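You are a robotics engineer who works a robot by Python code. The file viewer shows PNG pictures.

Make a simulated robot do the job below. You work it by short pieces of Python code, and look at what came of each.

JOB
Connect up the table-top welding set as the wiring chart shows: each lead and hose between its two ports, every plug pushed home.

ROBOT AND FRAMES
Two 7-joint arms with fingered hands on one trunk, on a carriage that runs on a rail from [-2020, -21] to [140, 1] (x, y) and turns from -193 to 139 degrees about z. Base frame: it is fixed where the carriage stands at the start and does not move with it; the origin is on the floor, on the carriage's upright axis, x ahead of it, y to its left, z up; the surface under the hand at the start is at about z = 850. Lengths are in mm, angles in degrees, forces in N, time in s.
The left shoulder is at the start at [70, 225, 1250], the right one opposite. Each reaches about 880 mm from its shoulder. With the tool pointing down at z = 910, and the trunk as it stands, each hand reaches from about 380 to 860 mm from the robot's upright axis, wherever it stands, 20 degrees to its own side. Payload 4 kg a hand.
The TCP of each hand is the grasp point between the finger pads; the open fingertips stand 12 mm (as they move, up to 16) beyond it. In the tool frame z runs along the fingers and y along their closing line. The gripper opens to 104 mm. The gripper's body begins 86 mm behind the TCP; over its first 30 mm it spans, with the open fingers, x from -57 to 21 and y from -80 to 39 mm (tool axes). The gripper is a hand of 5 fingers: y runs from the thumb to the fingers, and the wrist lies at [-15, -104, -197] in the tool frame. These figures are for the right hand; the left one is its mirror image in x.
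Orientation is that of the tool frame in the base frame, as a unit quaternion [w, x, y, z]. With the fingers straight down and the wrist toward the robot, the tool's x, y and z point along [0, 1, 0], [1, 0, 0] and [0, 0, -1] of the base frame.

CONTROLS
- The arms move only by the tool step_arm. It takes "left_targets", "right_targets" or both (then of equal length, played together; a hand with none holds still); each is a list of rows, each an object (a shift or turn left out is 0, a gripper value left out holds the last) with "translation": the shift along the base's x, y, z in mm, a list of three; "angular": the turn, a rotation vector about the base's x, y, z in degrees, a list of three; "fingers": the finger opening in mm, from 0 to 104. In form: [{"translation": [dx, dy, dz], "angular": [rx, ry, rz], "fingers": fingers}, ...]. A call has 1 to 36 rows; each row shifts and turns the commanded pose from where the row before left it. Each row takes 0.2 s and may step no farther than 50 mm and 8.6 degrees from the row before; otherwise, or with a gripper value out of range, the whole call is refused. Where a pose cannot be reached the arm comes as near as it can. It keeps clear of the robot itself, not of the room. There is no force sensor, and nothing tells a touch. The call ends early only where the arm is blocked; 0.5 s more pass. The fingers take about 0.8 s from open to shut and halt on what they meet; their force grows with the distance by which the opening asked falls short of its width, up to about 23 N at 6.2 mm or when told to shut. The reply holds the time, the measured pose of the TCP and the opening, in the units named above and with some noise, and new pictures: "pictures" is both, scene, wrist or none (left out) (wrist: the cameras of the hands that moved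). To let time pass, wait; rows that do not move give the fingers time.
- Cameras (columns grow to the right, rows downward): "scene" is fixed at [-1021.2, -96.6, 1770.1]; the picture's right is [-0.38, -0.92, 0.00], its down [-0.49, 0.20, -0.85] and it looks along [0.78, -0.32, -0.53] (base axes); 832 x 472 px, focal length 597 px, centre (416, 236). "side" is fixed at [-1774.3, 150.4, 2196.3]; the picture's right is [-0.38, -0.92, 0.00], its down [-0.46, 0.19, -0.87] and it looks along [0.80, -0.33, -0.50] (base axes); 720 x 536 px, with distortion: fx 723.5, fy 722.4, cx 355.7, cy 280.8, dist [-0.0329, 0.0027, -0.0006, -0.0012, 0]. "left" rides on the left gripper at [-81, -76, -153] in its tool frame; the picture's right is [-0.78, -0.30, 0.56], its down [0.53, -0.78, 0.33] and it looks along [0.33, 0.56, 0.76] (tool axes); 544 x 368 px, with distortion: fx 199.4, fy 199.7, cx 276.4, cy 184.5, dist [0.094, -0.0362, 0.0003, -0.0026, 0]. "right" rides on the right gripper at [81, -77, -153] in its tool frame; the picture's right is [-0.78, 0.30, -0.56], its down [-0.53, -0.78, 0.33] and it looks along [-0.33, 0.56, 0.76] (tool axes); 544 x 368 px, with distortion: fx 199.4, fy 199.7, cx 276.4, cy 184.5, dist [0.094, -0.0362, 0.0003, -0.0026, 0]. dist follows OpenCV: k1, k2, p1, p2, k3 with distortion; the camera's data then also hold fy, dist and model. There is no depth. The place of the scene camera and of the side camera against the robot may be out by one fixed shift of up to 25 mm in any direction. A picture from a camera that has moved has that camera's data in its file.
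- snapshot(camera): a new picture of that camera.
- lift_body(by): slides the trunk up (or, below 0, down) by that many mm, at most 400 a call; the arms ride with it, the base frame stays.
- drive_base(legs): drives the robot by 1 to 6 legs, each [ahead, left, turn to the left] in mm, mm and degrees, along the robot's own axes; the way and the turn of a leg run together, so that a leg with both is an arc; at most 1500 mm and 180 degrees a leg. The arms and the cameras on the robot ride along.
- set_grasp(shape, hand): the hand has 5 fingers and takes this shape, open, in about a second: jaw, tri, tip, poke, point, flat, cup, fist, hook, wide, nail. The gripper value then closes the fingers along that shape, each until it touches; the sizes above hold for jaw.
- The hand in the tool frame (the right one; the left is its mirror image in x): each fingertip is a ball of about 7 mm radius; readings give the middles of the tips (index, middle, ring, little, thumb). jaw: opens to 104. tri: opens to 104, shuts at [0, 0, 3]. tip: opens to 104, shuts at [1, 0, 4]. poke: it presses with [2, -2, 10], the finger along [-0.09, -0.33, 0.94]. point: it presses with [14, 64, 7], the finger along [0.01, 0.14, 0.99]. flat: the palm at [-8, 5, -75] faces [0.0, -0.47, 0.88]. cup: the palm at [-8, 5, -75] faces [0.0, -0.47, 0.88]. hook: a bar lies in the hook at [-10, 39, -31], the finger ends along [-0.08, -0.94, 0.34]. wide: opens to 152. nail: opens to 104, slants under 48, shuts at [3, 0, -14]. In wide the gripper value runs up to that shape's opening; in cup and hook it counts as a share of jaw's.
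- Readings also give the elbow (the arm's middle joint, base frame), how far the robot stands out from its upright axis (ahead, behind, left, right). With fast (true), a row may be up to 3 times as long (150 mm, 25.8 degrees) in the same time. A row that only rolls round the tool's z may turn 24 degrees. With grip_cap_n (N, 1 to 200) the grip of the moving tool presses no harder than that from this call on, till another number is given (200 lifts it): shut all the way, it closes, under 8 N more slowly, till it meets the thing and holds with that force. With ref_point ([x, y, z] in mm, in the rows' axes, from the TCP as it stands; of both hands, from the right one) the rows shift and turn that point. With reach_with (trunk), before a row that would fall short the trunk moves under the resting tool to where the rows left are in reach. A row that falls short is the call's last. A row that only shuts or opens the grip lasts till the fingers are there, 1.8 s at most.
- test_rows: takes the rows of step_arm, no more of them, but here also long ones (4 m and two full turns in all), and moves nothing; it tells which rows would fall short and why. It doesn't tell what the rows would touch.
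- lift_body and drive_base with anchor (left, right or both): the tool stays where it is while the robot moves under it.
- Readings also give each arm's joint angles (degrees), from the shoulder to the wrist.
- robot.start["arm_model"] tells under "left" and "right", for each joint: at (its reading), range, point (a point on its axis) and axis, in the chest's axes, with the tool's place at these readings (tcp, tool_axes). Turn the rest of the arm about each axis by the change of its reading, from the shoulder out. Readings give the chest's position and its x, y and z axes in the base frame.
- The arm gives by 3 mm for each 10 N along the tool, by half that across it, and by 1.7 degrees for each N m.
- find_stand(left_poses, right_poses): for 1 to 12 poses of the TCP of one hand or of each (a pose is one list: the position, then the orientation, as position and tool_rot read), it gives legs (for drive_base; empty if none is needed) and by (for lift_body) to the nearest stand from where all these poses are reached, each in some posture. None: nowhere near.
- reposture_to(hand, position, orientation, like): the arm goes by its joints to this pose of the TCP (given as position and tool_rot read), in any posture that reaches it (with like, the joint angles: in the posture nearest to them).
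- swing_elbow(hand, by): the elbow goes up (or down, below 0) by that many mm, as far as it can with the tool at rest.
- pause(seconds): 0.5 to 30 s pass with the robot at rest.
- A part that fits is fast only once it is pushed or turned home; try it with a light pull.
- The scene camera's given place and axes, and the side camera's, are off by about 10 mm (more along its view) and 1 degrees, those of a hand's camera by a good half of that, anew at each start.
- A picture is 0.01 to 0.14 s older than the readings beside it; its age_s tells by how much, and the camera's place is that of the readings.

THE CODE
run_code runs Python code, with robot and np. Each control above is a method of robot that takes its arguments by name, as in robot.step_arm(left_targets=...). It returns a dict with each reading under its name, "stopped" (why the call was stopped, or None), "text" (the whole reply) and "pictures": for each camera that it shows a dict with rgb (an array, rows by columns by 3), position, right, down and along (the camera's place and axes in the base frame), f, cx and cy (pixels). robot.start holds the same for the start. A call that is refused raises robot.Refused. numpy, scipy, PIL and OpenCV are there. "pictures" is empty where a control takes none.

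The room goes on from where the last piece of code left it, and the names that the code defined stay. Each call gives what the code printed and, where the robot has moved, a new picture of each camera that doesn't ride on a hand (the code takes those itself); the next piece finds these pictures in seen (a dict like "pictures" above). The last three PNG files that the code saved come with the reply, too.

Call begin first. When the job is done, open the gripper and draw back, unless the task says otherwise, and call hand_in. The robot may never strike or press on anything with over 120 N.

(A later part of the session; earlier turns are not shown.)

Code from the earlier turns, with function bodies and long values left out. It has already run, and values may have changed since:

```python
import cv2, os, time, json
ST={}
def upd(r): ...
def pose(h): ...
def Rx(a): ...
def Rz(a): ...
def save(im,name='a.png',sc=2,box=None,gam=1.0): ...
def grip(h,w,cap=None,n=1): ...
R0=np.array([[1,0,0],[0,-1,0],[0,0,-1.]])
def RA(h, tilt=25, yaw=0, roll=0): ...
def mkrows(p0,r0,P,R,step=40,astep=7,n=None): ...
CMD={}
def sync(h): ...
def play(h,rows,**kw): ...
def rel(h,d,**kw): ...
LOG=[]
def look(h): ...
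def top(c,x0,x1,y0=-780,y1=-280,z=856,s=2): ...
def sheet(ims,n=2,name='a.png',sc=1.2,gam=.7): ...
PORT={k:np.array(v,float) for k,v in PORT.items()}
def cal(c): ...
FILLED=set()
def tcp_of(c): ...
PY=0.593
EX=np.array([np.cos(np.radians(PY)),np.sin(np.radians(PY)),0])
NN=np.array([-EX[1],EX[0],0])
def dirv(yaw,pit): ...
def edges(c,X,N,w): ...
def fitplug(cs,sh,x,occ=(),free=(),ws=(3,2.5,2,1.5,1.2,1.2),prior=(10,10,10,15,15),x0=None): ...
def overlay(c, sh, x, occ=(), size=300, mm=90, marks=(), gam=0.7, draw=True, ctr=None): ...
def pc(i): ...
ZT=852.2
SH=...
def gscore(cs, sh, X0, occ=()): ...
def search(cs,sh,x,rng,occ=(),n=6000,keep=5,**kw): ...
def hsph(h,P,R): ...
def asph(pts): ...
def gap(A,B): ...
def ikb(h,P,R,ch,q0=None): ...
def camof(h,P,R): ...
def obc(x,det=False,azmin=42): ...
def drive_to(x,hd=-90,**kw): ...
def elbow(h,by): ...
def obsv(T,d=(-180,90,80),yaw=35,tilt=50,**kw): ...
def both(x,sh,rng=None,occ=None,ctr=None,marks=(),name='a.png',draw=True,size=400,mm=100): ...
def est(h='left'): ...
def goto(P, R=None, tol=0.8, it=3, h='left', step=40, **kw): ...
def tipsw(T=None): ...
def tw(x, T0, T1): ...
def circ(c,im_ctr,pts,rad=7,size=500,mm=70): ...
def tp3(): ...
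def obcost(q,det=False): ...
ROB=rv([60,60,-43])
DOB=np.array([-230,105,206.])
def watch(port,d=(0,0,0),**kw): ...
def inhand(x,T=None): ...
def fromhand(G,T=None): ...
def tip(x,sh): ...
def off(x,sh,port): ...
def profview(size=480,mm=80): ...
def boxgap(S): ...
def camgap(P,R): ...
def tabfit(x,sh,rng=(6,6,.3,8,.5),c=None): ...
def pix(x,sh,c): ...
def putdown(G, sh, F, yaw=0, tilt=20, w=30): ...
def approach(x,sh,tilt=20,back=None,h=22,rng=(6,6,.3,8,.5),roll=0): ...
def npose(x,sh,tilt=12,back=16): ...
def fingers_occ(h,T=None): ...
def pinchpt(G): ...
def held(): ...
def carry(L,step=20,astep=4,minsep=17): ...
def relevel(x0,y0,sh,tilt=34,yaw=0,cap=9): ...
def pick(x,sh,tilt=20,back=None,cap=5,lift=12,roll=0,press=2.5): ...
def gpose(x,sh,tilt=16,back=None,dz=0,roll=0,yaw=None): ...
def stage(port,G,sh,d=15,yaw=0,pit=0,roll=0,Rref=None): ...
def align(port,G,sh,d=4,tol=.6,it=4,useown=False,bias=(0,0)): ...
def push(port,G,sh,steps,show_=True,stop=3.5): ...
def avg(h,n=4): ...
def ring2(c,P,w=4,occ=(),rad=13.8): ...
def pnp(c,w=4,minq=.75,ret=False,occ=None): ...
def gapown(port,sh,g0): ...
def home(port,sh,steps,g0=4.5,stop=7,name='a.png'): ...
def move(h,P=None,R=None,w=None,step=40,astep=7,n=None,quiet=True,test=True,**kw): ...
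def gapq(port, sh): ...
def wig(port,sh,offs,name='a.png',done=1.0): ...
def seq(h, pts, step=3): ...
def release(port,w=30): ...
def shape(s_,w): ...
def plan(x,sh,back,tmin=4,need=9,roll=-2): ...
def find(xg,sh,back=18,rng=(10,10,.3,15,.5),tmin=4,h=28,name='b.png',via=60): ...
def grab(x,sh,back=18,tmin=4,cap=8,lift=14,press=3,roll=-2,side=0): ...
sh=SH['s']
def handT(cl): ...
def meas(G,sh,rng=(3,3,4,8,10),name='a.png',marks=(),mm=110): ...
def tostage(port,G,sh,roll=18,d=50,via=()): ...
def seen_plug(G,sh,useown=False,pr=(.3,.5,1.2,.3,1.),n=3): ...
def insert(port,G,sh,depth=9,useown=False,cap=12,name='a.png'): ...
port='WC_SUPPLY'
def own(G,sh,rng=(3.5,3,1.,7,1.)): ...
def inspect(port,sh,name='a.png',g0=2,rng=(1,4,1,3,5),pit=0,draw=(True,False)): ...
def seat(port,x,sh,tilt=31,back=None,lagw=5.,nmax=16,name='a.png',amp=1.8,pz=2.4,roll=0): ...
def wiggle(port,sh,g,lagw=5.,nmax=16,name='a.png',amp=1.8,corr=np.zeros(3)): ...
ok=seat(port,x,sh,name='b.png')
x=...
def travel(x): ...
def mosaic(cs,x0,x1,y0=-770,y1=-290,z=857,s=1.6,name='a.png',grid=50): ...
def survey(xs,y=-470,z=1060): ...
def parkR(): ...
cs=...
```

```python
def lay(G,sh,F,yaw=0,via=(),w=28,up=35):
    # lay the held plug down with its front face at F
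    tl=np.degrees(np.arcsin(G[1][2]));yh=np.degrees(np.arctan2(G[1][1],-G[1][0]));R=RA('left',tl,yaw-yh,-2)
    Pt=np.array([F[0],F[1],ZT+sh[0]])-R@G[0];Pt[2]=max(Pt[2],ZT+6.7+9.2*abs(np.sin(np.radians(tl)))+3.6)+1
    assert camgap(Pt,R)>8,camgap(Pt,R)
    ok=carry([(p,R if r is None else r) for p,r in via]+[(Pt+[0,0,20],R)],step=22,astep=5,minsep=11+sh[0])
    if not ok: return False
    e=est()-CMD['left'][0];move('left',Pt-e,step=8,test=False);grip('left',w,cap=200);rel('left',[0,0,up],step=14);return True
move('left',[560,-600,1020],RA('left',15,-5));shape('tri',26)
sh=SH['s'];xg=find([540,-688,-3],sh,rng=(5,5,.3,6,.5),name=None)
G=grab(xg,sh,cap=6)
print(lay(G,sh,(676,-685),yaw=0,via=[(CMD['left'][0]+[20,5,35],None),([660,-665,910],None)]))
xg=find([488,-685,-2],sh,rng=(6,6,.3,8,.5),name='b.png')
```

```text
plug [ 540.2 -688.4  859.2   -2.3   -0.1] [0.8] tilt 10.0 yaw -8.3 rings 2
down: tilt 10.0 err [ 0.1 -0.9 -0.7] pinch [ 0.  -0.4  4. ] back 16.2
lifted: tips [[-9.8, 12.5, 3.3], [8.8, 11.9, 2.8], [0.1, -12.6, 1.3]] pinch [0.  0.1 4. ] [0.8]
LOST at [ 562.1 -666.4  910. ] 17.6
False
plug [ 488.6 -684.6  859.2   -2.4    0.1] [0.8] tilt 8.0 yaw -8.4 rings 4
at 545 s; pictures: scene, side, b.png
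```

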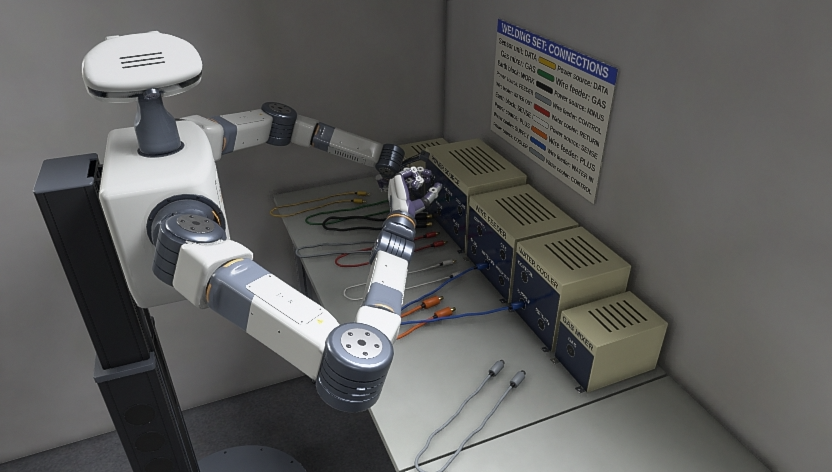

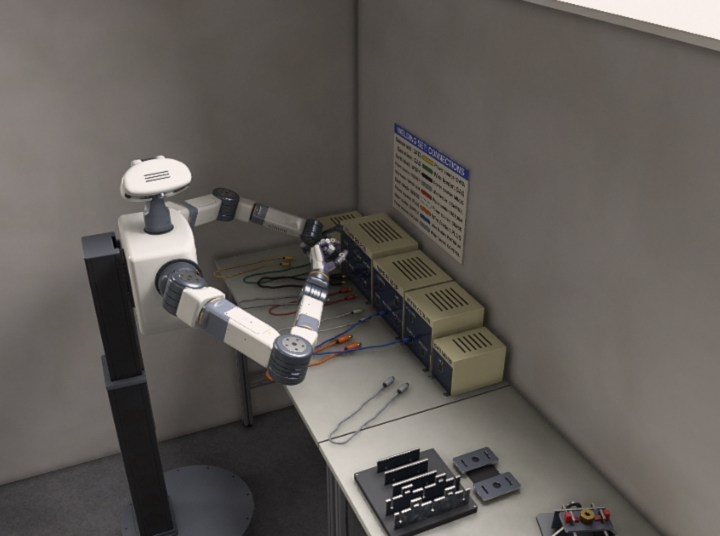

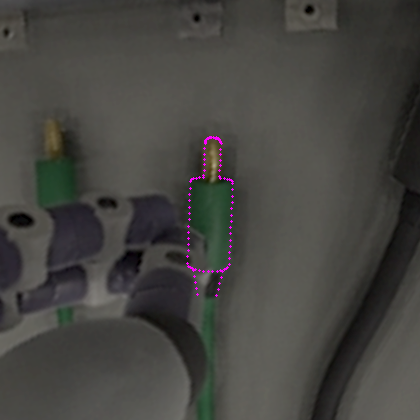

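```python
def plan(x,sh,back,tmin=0,need=9,roll=None):
    for t_ in np.arange(tmin,36,1.):
        for dy in(0,-3,-6):
            ro=-min(7,2.5+.35*t_) if sh[0]<8 else -2
            P,R=gpose(x,sh,t_,back,roll=ro,yaw=x[3]+dy)
            if sh[0]<8: P[2]-=4.6*np.sin(np.radians(t_))*.5
            if camgap(P,R)>=need: return t_,x[3]+dy,P,R
def down(x,sh,back=18,tmin=0,press=3,side=0):
    t_,y_,P,R=plan(x,sh,back,tmin);P=P+R[:,1]*side
    move('left',P+[0,0,20],R,step=15);goto(P+[0,0,4],R,step=10,it=2)
    rel('left',[0,0,-4-(press if sh[0]<8 else 1)],step=3,test=False)
    x,c,sc_=tabfit(x,sh,(3,3,.3,3,.5),pnp(look('left')));T=handT(c);G=inhand(x,T);pp=pinchpt(G);print('down: tilt',t_,'err',est()-P,'pinch',pp,'back',round(-G[0][0],1))
    d=G[1].copy();d[1]*=.4;d/=np.linalg.norm(d);return (np.array([0,-1.2,pp[2]])+d*((G[0]-pp)@G[1]),d)
def path(L,step=25,astep=6,h='left'):
    rows=[];p,r=CMD[h]
    for P,R in L:
        P=np.array(P,float);R=r if R is None else R;rows+=mkrows(p,r,P,R,step,astep);p,r=P,R
    t=robot.test_rows(**{h+'_targets':rows[:36]})
    if not t['text'].startswith('every row is in reach'): raise RuntimeError('NOT IN REACH '+t['text'][:300])
    return rows,(p,r)
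def hop(x,sh,d,dyaw=0,hz=8,cap=7,back=18,tmin=0,w=27,up=30,side=0,dtilt=0):
    G=down(x,sh,back,tmin,side=side);p,R=CMD['left'];R2=Rz(dyaw)@R;q=p+[d[0],d[1],0];k=min(.3,hz/max(np.hypot(*d),1))
    assert camgap(q,R2)>7,camgap(q,R2)
    rows,end=path([(p+[d[0]*k*.5,d[1]*k*.5,hz+3],None),(q-[d[0]*k*.5,d[1]*k*.5,-hz-3],R2),(q+[0,0,4],None)],step=22)
    grip('left',0,cap=cap);play('left',rows);CMD['left']=end;h=held();grip('left',w,cap=200);rel('left',[0,0,up],step=15);print('hop: tips apart at the end',round(h,1))
    return np.r_[x[0]+d[0],x[1]+d[1],x[3]+dyaw]
def grab(x,sh,back=18,tmin=0,cap=8,lift=14,side=0):
    G=down(x,sh,back,tmin,side=side);grip('left',0,cap=cap,n=2);rel('left',[0,0,lift],step=5,test=False);print('lifted: tips',tp3());return G
def find(xg,sh,back=18,rng=(10,10,.3,15,.5),tmin=0,h=28,name='b.png',via=60):
    xg=np.array([xg[0],xg[1],ZT+sh[0],xg[2],0.]);t_,y_,P,R=plan(xg,sh,back,max(tmin,6),15)
    if via: move('left',P+[0,10,via],R,step=30,astep=6)
    move('left',P+[0,0,h]+R[:,1]*7,R,step=20)
    c=pnp(avg('left',2));x,c,sc_=tabfit(xg,sh,rng,c);t_,y_,P,R=plan(x,sh,back,tmin)
    print('plug',x,sc_,'tilt',t_,'yaw',round(y_,1),'rings',c.get('nring'))
    if name: save(overlay(c,sh,x,(),360,130),name,1)
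    if sc_[0]<.55: raise RuntimeError('poor fit')
    return x
grip('left',26,cap=200)
xg=find([541,-688,-3],sh,via=0,name=None)
g=hop(xg,sh,(48,8),dyaw=5)
xg=find(g,sh,via=0)
G=grab(xg,sh)
for i in range(4):
    rel('left',[10,0,30],step=20,test=False);rel('left',[-10,0,-30],step=20,test=False);upd(robot.pause(seconds=2));x,c,scs=own(G,sh);print(ST['t'],tp3(),pix(x,sh,c),scs)
    if held()<18:break
```

```text
plug [ 553.6 -688.8  859.2    0.7   -0.1] [0.8] tilt 11.0 yaw -5.3 rings 3
down: tilt 11.0 err [-0.2  0.2  0.5] pinch [-0.  -0.9  5.3] back 16.8
hop: tips apart at the end 24.7
plug [ 603.4 -678.1  859.3    7.    -0. ] [0.8] tilt 0.0 yaw 7.0 rings None
down: tilt 0.0 err [-0.3 -0.7  0.2] pinch [ 0.  -1.6  3.3] back 19.2
lifted: tips [[-7.6, 11.1, 3.8], [8.7, 10.5, 3.3], [-0.2, -13.6, 2.9]]
566.5 [[-7.6, 11.1, 3.8], [8.7, 10.5, 3.3], [-0.2, -13.6, 2.9]] [303.6 202.9 291.  211.3] [0.8]
570.2 [[-7.6, 11.1, 3.8], [8.7, 10.5, 3.3], [0.8, -13.3, 3.2]] [303.4 203.4 290.8 211.7] [0.8]
573.9 [[-8.8, 10.2, 4.4], [8.7, 10.5, 3.3], [-0.3, -15.4, 3.0]] [303.7 203.9 291.1 211.9] [0.9]
577.5 [[-8.8, 10.2, 4.4], [8.7, 10.5, 3.3], [-0.3, -15.4, 3.0]] [304.1 204.1 291.4 212.1] [0.8]
at 578 s; pictures: scene, side, b.png
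```

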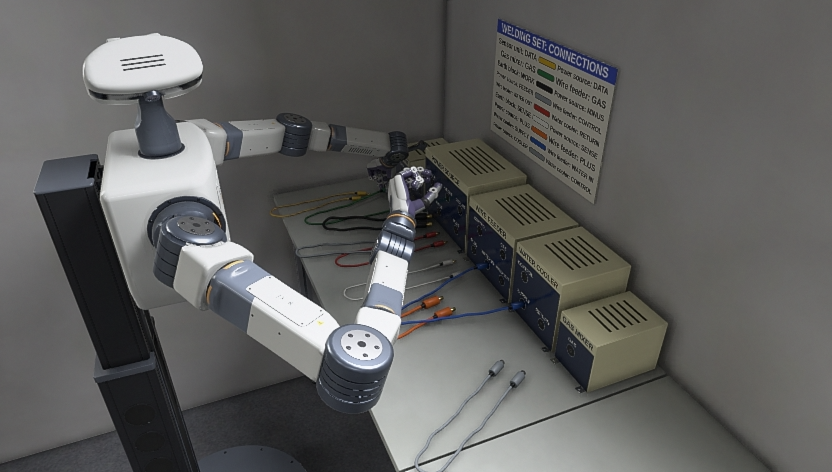

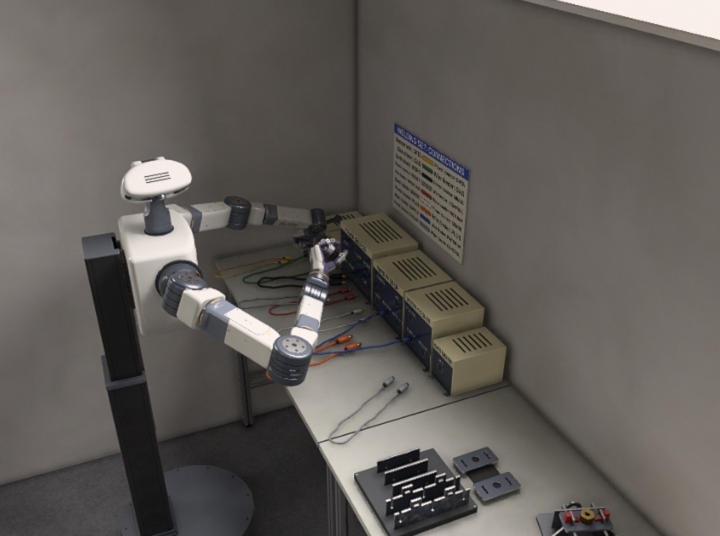

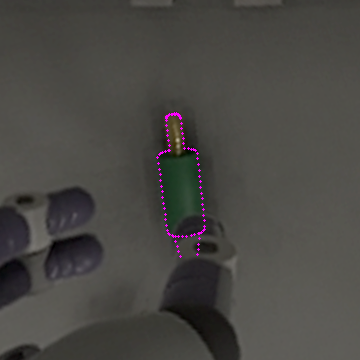

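```python
print(lay(G,sh,(676,-688),yaw=8,via=[(CMD['left'][0]+[10,0,50],None),([672,-665,925],None)]))
xg=find([488.6,-684.6,-2.4],sh,via=40,name=None)
g=hop(xg,sh,(112,2),dyaw=12,hz=16)
cs=survey([600,470]);mosaic(cs,330,760,s=1.3)
```

```text
Traceback (most recent call last):
  File "code82", line 2, in <module>
    print(lay(G,sh,(676,-688),yaw=8,via=[(CMD['left'][0]+[10,0,50],None),([672,-665,925],None)]))
          ~~~^^^^^^^^^^^^^^^^^^^^^^^^^^^^^^^^^^^^^^^^^^^^^^^^^^^^^^^^^^^^^^^^^^^^^^^^^^^^^^^^^^^
  File "code80", line 7, in lay
    ok=carry([(p,R if r is None else r) for p,r in via]+[(Pt+[0,0,20],R)],step=22,astep=5,minsep=11+sh[0])
  File "code46", line 6, in carry
    if not move('left',P,R,step=step,astep=astep): return False
           ~~~~^^^^^^^^^^^^^^^^^^^^^^^^^^^^^^^^^^
  File "code65", line 21, in move
    raise RuntimeError('NOT IN REACH '+h+' '+t['text'][:330])
RuntimeError: NOT IN REACH left left hand would fall short: row 1, 2 (row 1: the arm is stretched; short by 18.0 mm and 0.0 degrees; the last pose is in reach with the trunk moved by -100.0 mm; with reach_with the robot looks for a place from which the rows are in reach)
left fingertips at the last pose, as now bent (base frame): [[685.0, -676.0, 881.0], [682.
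at 580 s; pictures: scene, side
```

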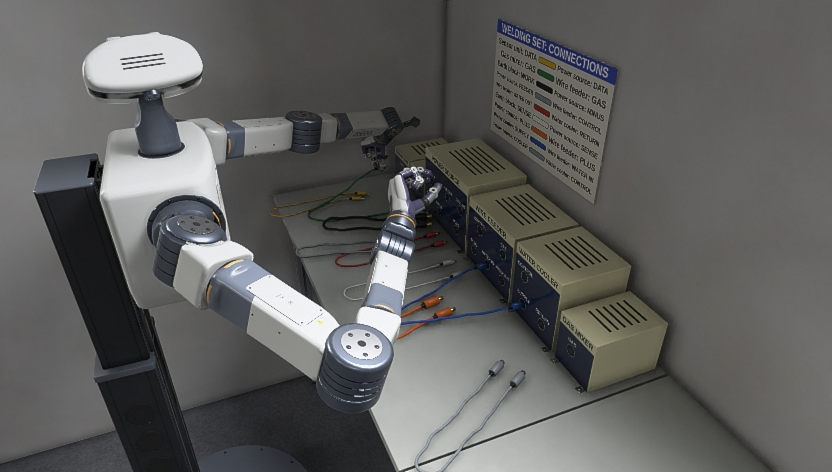

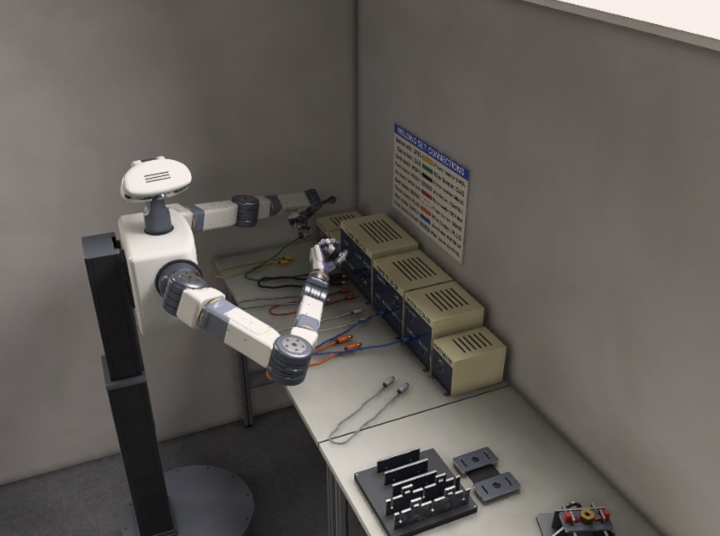

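```python
def trunk(by):
    r=upd(robot.lift_body(by=float(by),anchor='both'));sync('left');sync('right');print('trunk',r['stopped'],ST['chest position'],pose('left')[0],ST['left_elbow'],ST['right_elbow'])
trunk(-70);print(held())
print(lay(G,sh,(672,-686),yaw=8))
xg=find([488.6,-684.6,-2.4],sh,via=40,name=None)
g=hop(xg,sh,(112,2),dyaw=12,hz=16)
cs=survey([600,470]);mosaic(cs,330,760,s=1.3)
```

```text
trunk None [65.9, -0.9, 1238.9] [ 671.7 -666.2  925.8] [414.6, -385.7, 1175.3] [-434.8, -252.8, 1170.6]
25.6
Traceback (most recent call last):
  File "code83", line 5, in <module>
    print(lay(G,sh,(672,-686),yaw=8))
          ~~~^^^^^^^^^^^^^^^^^^^^^^^
  File "code80", line 7, in lay
    ok=carry([(p,R if r is None else r) for p,r in via]+[(Pt+[0,0,20],R)],step=22,astep=5,minsep=11+sh[0])
  File "code46", line 6, in carry
    if not move('left',P,R,step=step,astep=astep): return False
           ~~~~^^^^^^^^^^^^^^^^^^^^^^^^^^^^^^^^^^
  File "code65", line 21, in move
    raise RuntimeError('NOT IN REACH '+h+' '+t['text'][:330])
RuntimeError: NOT IN REACH left left hand would fall short: row 1, 2 (row 1: the arm is stretched; short by 10.0 mm and 0.0 degrees; the last pose is in reach with the trunk moved by -50.0 mm; with reach_with the robot looks for a place from which the rows are in reach)
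left fingertips at the last pose, as now bent (base frame): [[681.0, -674.0, 880.0], [679.0
at 583 s; pictures: scene, side
```

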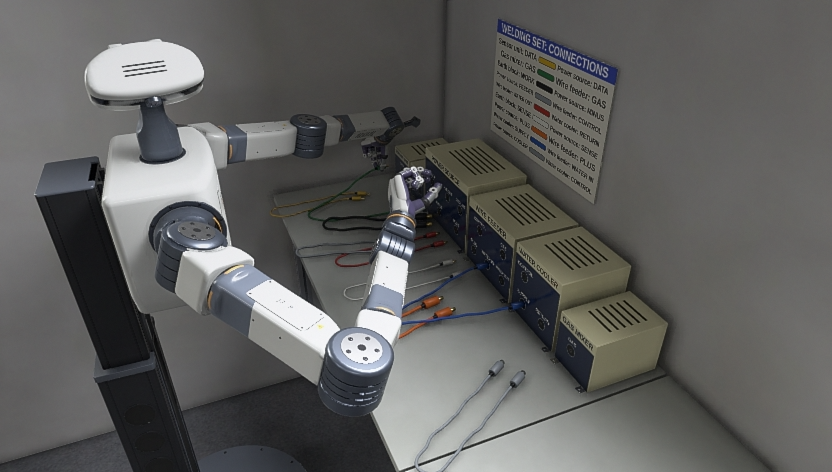

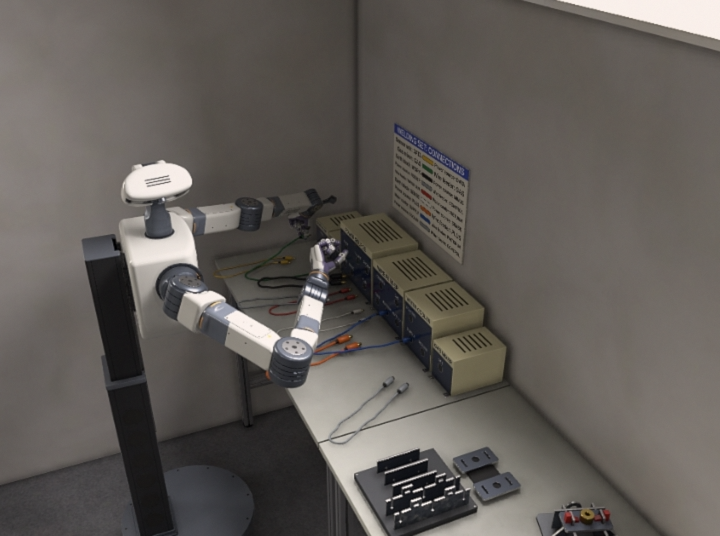

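```python
r=upd(robot.lift_body(by=-45.));sync('left');sync('right');print(r['stopped'],ST['chest position'],pose('left')[0],held())
print(lay(G,sh,(668,-680),yaw=8))
xg=find([488.6,-684.6,-2.4],sh,via=40,name=None)
g=hop(xg,sh,(112,2),dyaw=12,hz=16)
cs=survey([600,470]);mosaic(cs,330,760,s=1.3)
```

```text
None [65.4, 1.1, 1194.9] [ 672.1 -666.   882.3] 25.6
carried; tips apart 25.6 width 7.8
True
plug [ 476.1 -684.4  859.2   -2.3    0. ] [0.8] tilt 8.0 yaw -8.3 rings 3
down: tilt 8.0 err [-1.9  0.1  0.2] pinch [0.  0.3 4.5] back 16.8
Traceback (most recent call last):
  File "code84", line 5, in <module>
    g=hop(xg,sh,(112,2),dyaw=12,hz=16)
  File "code81", line 24, in hop
    assert camgap(q,R2)>7,camgap(q,R2)
           ^^^^^^^^^^^^^^
AssertionError: 6.675837806959731
at 595 s; pictures: scene, side
```

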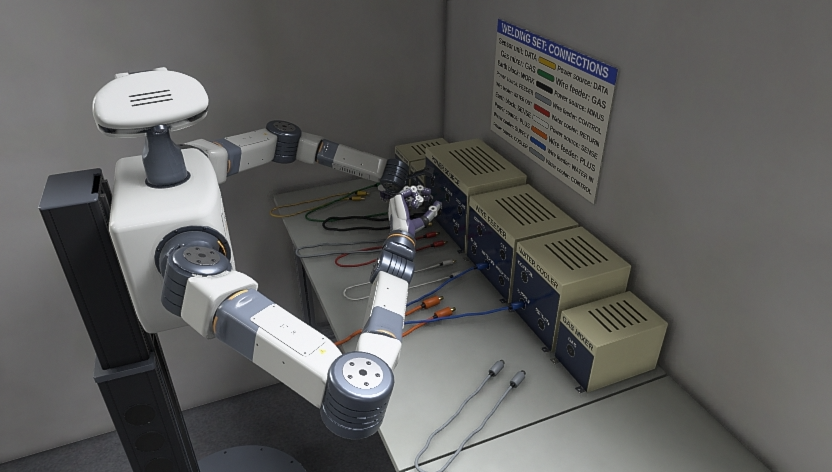

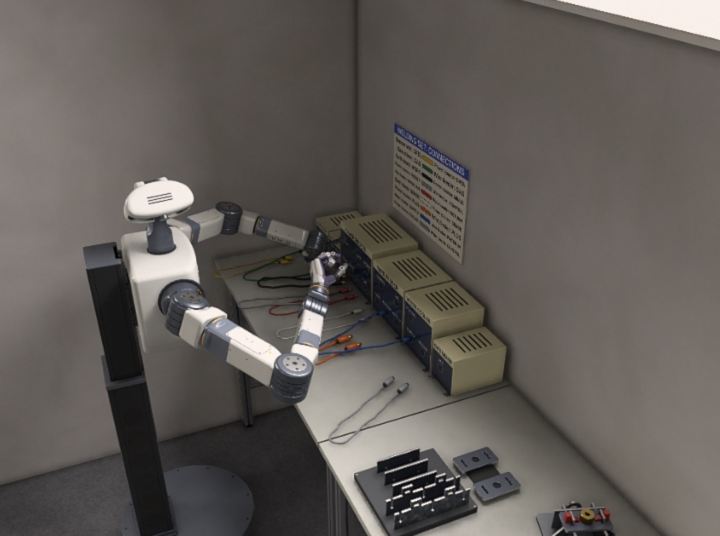

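```python
def hop2(d,dyaw=0,hz=8,cap=7,w=27,up=30):
    p,R=CMD['left'];R2=Rz(dyaw)@R;q=p+[d[0],d[1],0];k=min(.3,hz/max(np.hypot(*d),1))
    gm=min(camgap(p+(q-p)*u,Rz(dyaw*u)@R) for u in np.linspace(.1,1,10));assert gm>6,gm
    rows,end=path([(p+[d[0]*k*.5,d[1]*k*.5,hz+3],None),(q-[d[0]*k*.5,d[1]*k*.5,-hz-3],R2),(q+[0,0,4],None)],step=22)
    grip('left',0,cap=cap);play('left',rows);CMD['left']=end;h=held();grip('left',w,cap=200);rel('left',[0,0,up],step=15);print('hop: tips apart at the end',round(h,1))
def hop(x,sh,d,dyaw=0,hz=8,cap=7,back=18,tmin=0,w=27,up=30,side=0):
    down(x,sh,back,tmin,side=side);hop2(d,dyaw,hz,cap,w,up);return np.r_[x[0]+d[0],x[1]+d[1],x[3]+dyaw]
hop2((136,2),0,hz=18)
cs=survey([600,470]);mosaic(cs,330,760,s=1.3)
```

```text
hop: tips apart at the end 24.0
at 605 s; pictures: scene, side, a.png
```

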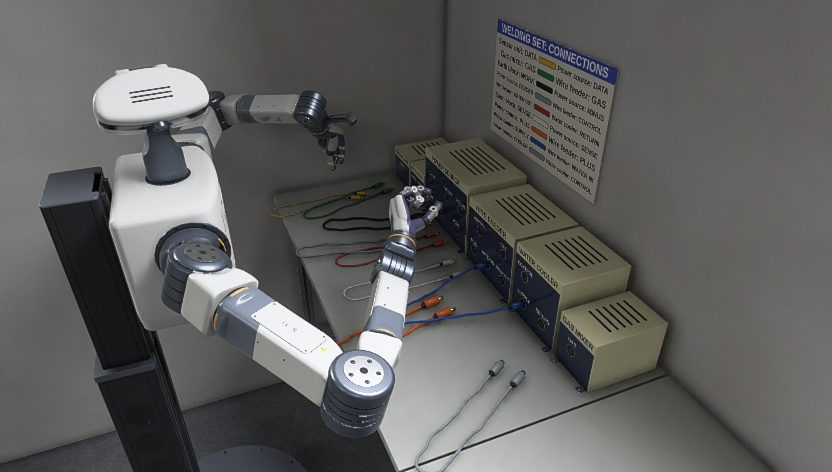

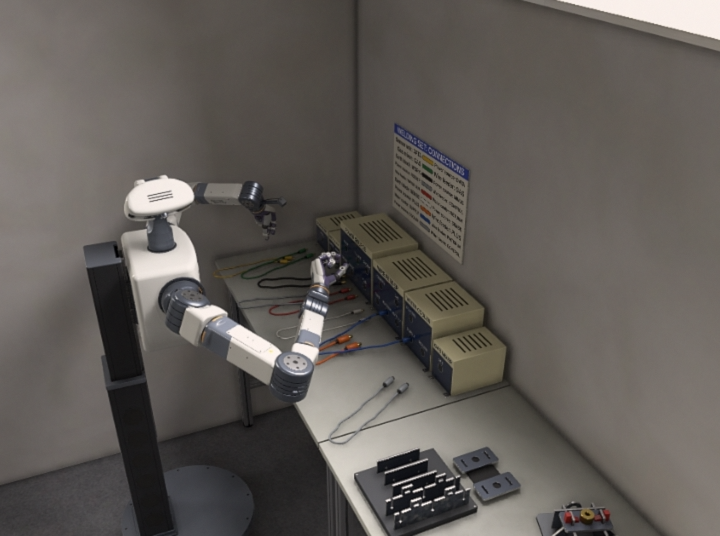

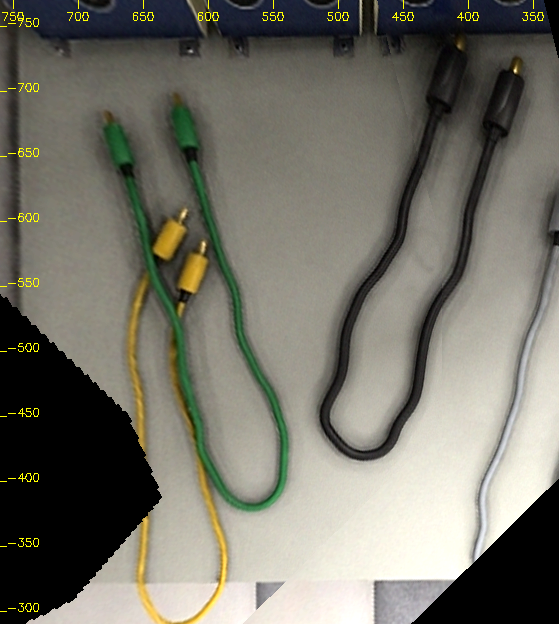

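```python
def plan(x,sh,back,tmin=0,need=9,roll=None):
    for t_ in np.arange(tmin,38,1.):
        for dy in((0,-3,-6) if sh[0]<8 else (0,)):
            ro=-min(7,2.5+.35*t_) if sh[0]<8 else -4
            P,R=gpose(x,sh,t_,back,roll=ro,yaw=x[3]+dy)
            if sh[0]<8: P[2]-=4.6*np.sin(np.radians(t_))*.5
            if camgap(P,R)>=need: return t_,x[3]+dy,P,R
sh=SH['p'];shape('tri',32)
xk=find([410,-727,-15],sh,back=25,tmin=22,rng=(7,7,.3,8,.5))
G=grab(xk,sh,back=25,tmin=22,cap=10)
watch('EB_WORK',d=(-90,15,-10))
G,x,cs,scs=meas(G,sh);print(x,scs,pinchpt(G))
```

```text
plug [ 409.5 -723.8  862.6  -19.8    5.3] [0.8] tilt 22.0 yaw -19.8 rings 3
down: tilt 22.0 err [-0.2 -0.6 -0.8] pinch [ 0.  -1.6  0.5] back 22.8
lifted: tips [[-8.9, 16.3, 4.0], [9.6, 15.0, 4.0], [0.0, -16.6, 2.9]]
[ 411.9 -725.2  874.8  -18.8   -2.3] [0.7 0.8] [0.  0.5 2.8]
at 616 s; pictures: scene, side, b.png, a.png
```

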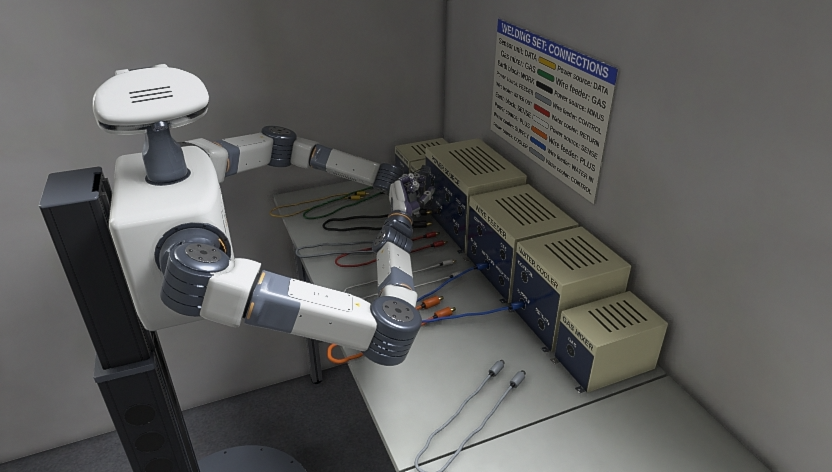

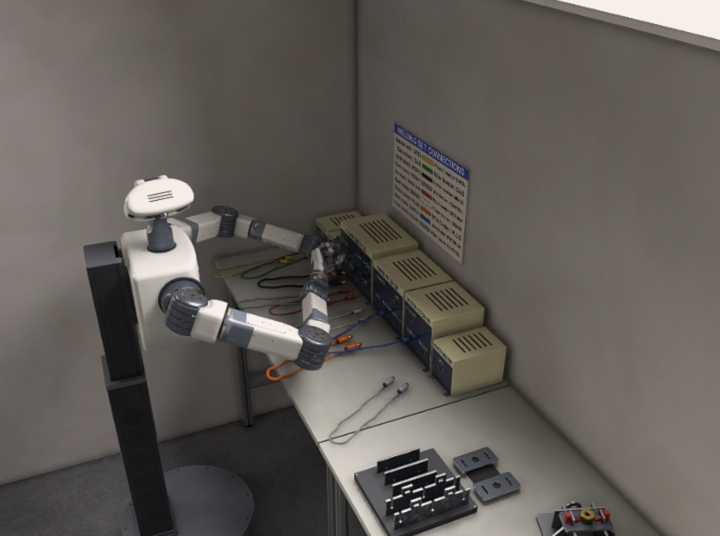

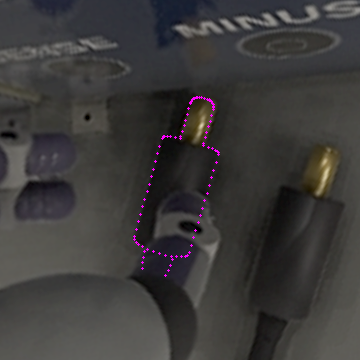

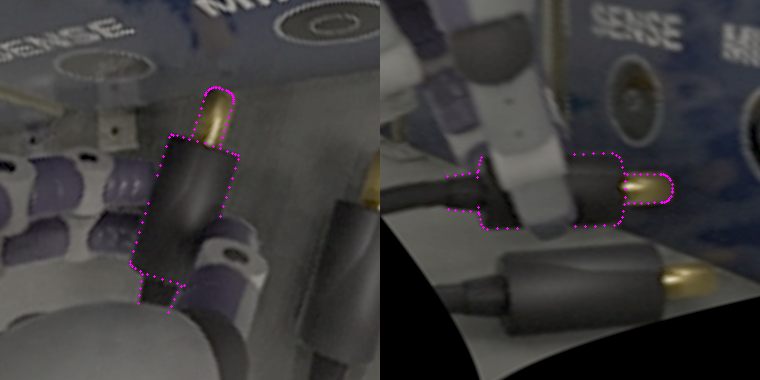

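```python
def tabfit(x,sh,rng=(6,6,.3,8,.5),c=None):
    c=c or cal(look('left'));x=np.array(x,float);x[2]=ZT+sh[0];x[4]=0;occ=fingers_occ('left',tcp_of(c));z0=x[2]
    x,_,sc=search([c],sh,x,rng,occ)
    o,d=c['position'],x[:3]-c['position'];x[:3]=o+d*(z0-o[2])/d[2];x[4]=0
    x,_,sc=fitplug([c],sh,x,occ,ws=(2,1.5,1.2),prior=(5,5,.03,8,.03));return x,c,sc
port='EB_WORK'
G=tostage(port,G,sh,roll=10,d=26,via=[(CMD['left'][0]+[8,28,22],None)])
print(insert(port,G,sh,useown=True,name='b.png'))
```

```text
gaps [np.float64(53.7), np.float64(37.8), np.float64(32.9), np.float64(21.8)]
carried; tips apart 33.2 width 17.8
stage off [-1.8 24.6 -0.8 -0.   0. ] [0.8 0.8] pinch [ 0.  -0.4  2.3] rings [3, 5]
 off [ 0.5  9.8  0.7  0.1 -0.2] by readings [0.2 9.8 0.6] [0.8 0.8] 33.2
 off [-0.1  4.  -0.9 -0.2 -0.3] by readings [ 0.1  4.  -0.4] [0.8 0.8] 33.2
 off [ 0.3  3.2 -0.3 -0.2 -0.3] by readings [0.4 3.6 1.4] [0.8 0.8] 33.2
  in 0.7 lag 0.3 apart 33.2;  in 3.9 lag 0.1 apart 33.2;  in 4.9 lag 1.6 apart 32.3;  in 7.1 lag 1.9 apart 31.1;  in 8.1 lag 2.9 apart 30.9;  in 7.2 lag 3.8 apart 30.6;  in 9.4 lag 2.1 apart 30.6;
(np.float64(9.441824751767424), np.float64(2.058175248232576))
at 628 s; pictures: scene, side, a.png, b.png
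```

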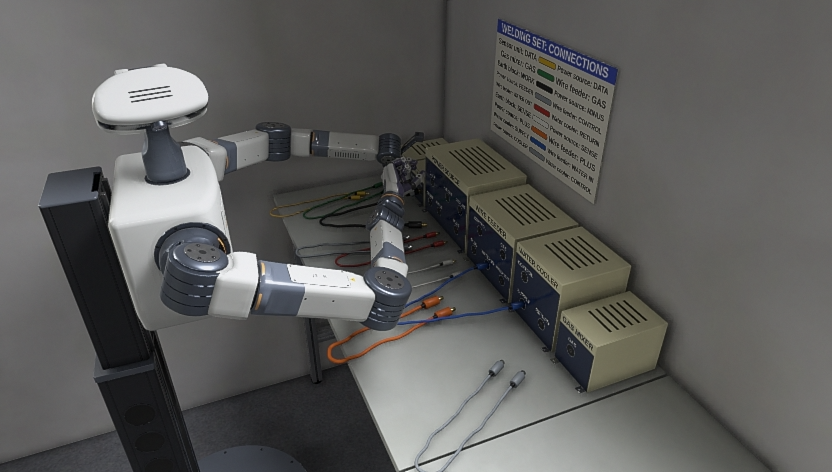

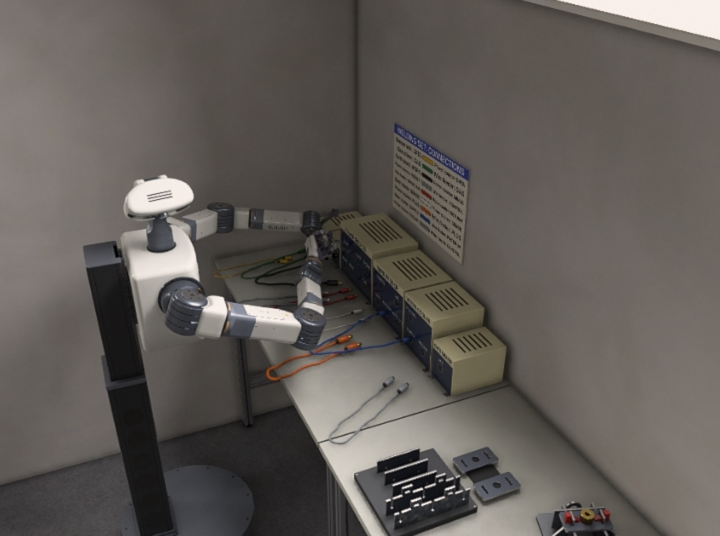

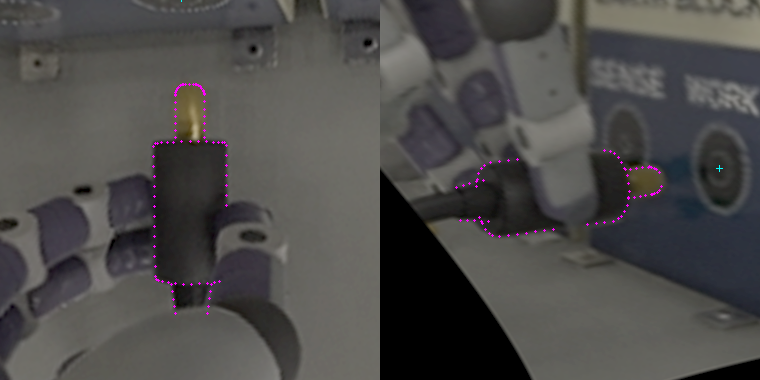

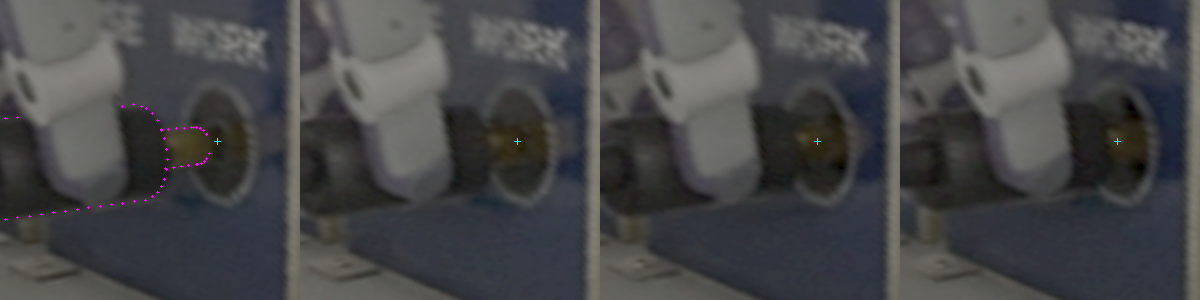

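```python
def finish(port,sh,g0=6,lagw=5.,tilt=31,roll=0,**kw):
    FILLED.add(port);w=2*sh[0]+16
    rel('left',NN*1.5,test=False);release(port,w);shape('tip',w)
    x=inspect(port,sh,g0=g0,rng=(1.5,5,2,6,8),pit=3,name=None)
    if abs(x[3])>12 or abs(x[4])>14 or np.linalg.norm(np.cross(x[:3]-PORT[port],NN))>3.5:
        inspect(port,sh,g0=g0,rng=(1.5,5,2,6,8),pit=3);raise RuntimeError('plug not where expected')
    ok=seat(port,x,sh,name='b.png',lagw=lagw,tilt=tilt,roll=roll,**kw);print('seated',ok)
    if ok: release(port,w);return inspect(port,sh,g0=0)
def gapq(port,sh):
    c=pnp(look('left'));occ=fingers_occ('left',tcp_of(c))
    X0=np.array([np.r_[PORT[port]+NN*g+EX*dx,PY+yw,0] for g in np.arange(-2.5,13,.25) for dx in(-1,-.5,0,.5,1) for yw in(-4,-2,0,2,4)])
    s2=sh.copy();s2[3]=1.;s_=gscore([c],s2,X0,occ);x=X0[s_.argmax()];return (x[:3]-PORT[port])@NN,x,c,s_.max()
x=finish(port,sh,g0=7,back=25)
```

```text
EB_WORK gap 7.9 off [ 0.6  7.9 -1.6] [0.4 2.9] [0.8 0.8]
gap,lag [(8.3, 2.3), (6.8, 2.5), (6.8, 5.1), (7.3, 4.7), (5.7, 4.5), (6.0, 5.3), (5.7, 4.4), (5.3, 5.1), (4.5, 5.0), (3.8, 3.9), (3.8, 5.2), (3.5, 5.0), (3.2, 4.2), (2.3, 4.9), (2.5, 3.9), (2.0, 5.4)] apart 31.1
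seated False
at 652 s; pictures: scene, side, b.png
```

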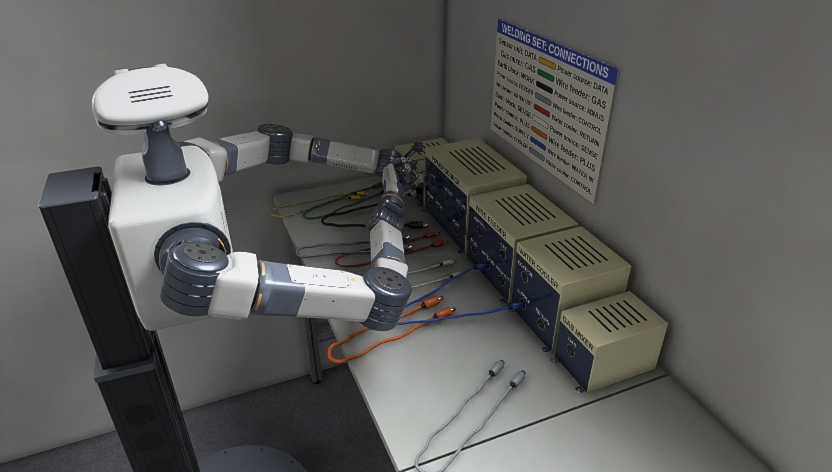

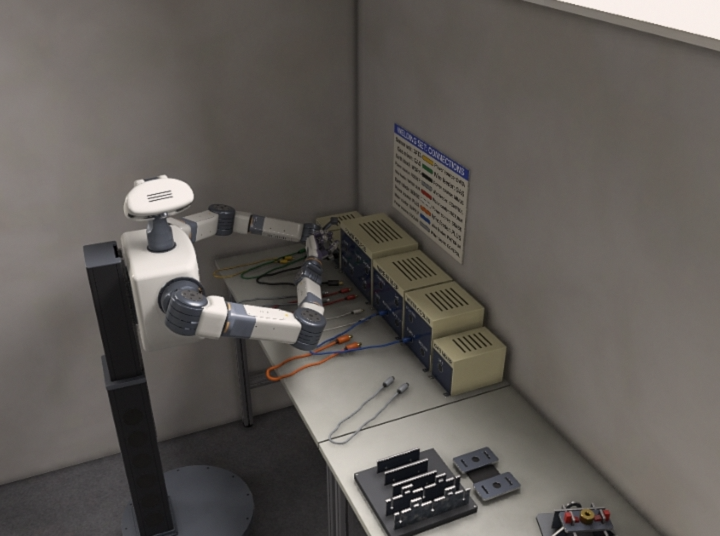

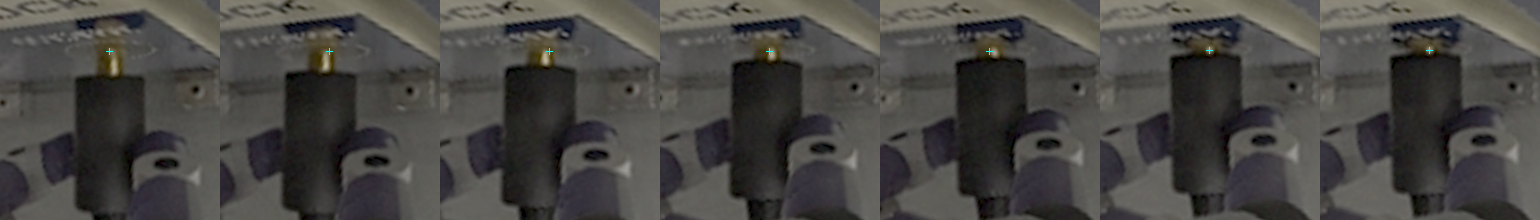

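```python
ok=wiggle(port,sh,2,lagw=5,nmax=14,name='b.png',amp=2.6);print(ok)
if ok: release(port,37);x=inspect(port,sh,g0=0)
```

```text
gap,lag [(1.2, 3.2), (1.5, 3.5), (0.8, 5.1), (0.8, 4.2), (-2.5, 3.7), (-2.3, 5.4), (-2.0, 5.2)] apart 29.0
True
EB_WORK gap -1.0 off [ 0.6 -1.  -0.2] [0.6 0.3] [0.8 0.8]
at 662 s; pictures: scene, side, b.png, a.png
```

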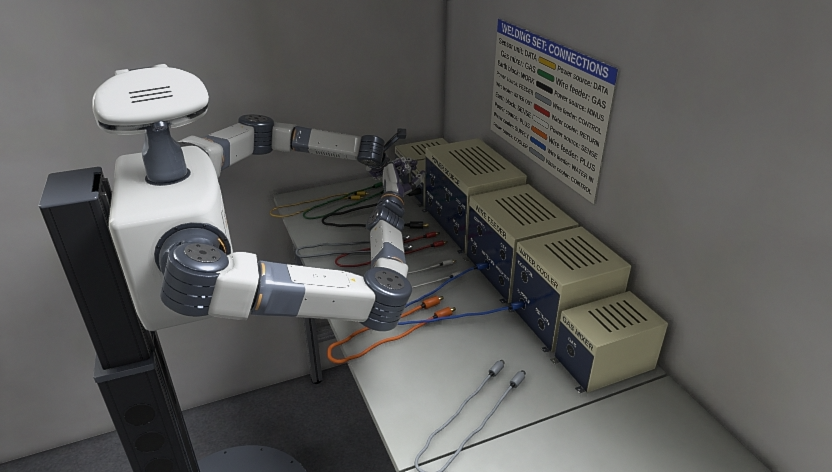

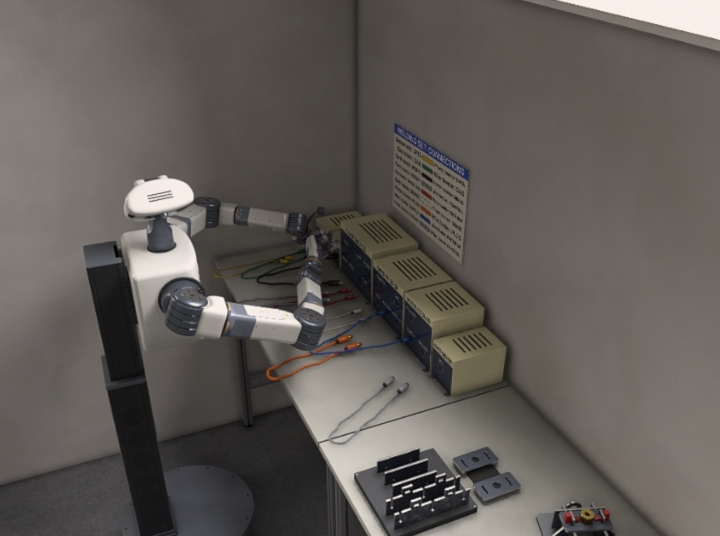

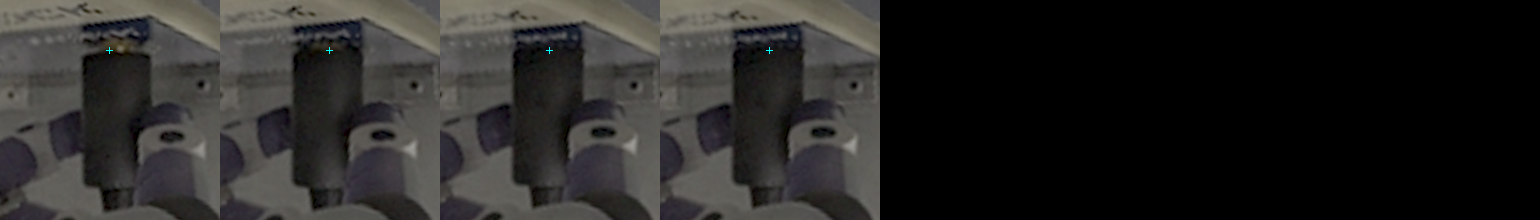

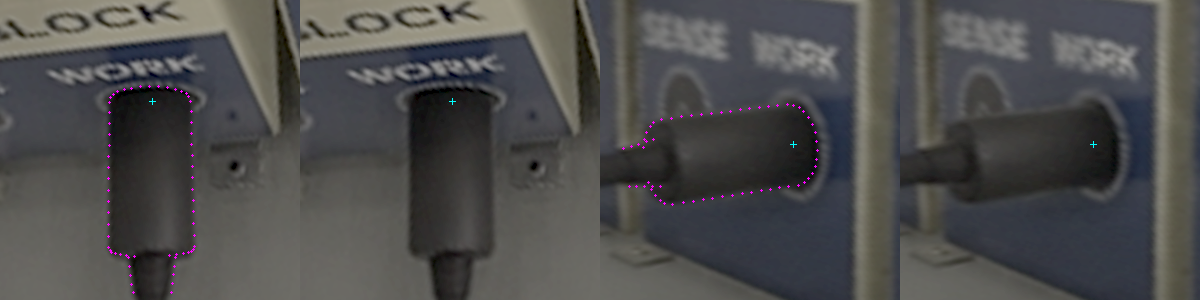

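```python
import inspect as _ins
print(DOB, ST['robot x, y, heading'], ST['chest position'])
parkR()
move('left',[520,-650,1000],RA('left',15,-10))
cs=survey([520,400,280])
mosaic(cs,60,740,s=1.7)
```

```text
[-230.  105.  206.] [63.1, 2.2, -91.4] [65.3, -0.1, 1197.3]
at 670 s; pictures: scene, side, a.png
```

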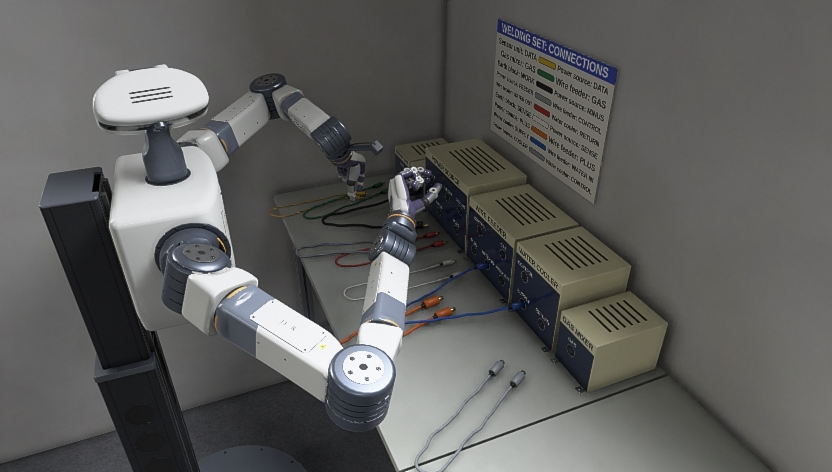

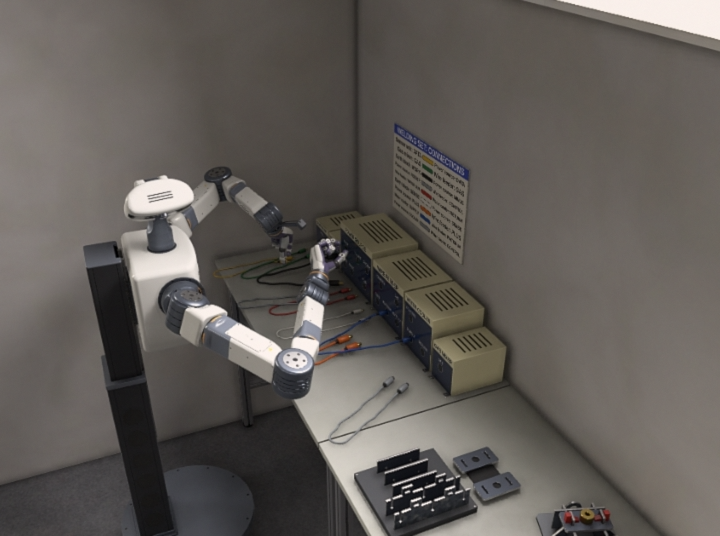

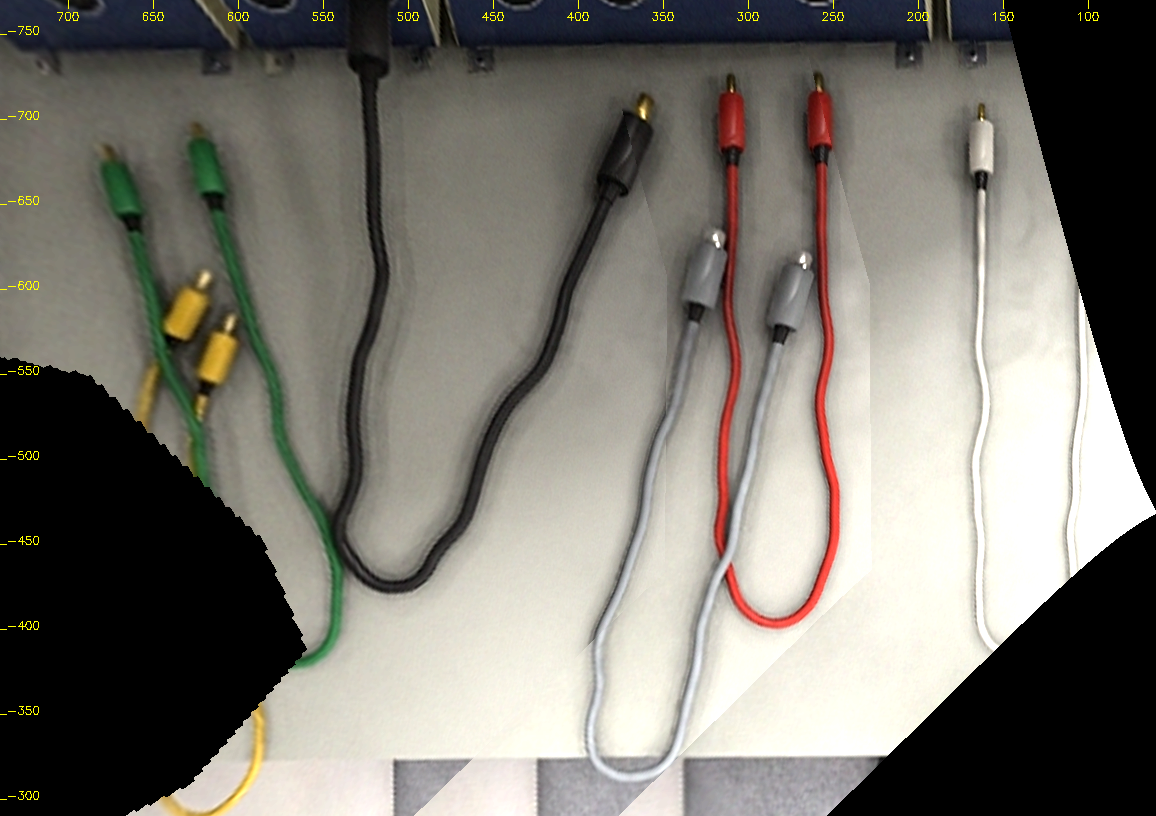

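```python
move('left',[450,-570,1060],RA('left',20,-10))
drive_to(-45)
sh=SH['p'];shape('tri',32)
print(plan(np.array([365,-705,ZT+sh[0],-20,0.]),sh,25,22)[:3])
x=find([365,-704,-22],sh,back=25,tmin=22)
```

```text
drive None [-43.0, 1.0, -91.7] [ 340.2 -568.9 1059.9] [-101.2 -561.8 1199.7]
(np.float64(22.0), np.float64(-20.0), array([ 374.7, -680.5,  865.7]))
plug [ 364.7 -694.3  862.7  -23.5    0. ] [0.8] tilt 22.0 yaw -23.5 rings 6
at 679 s; pictures: scene, side, b.png
```

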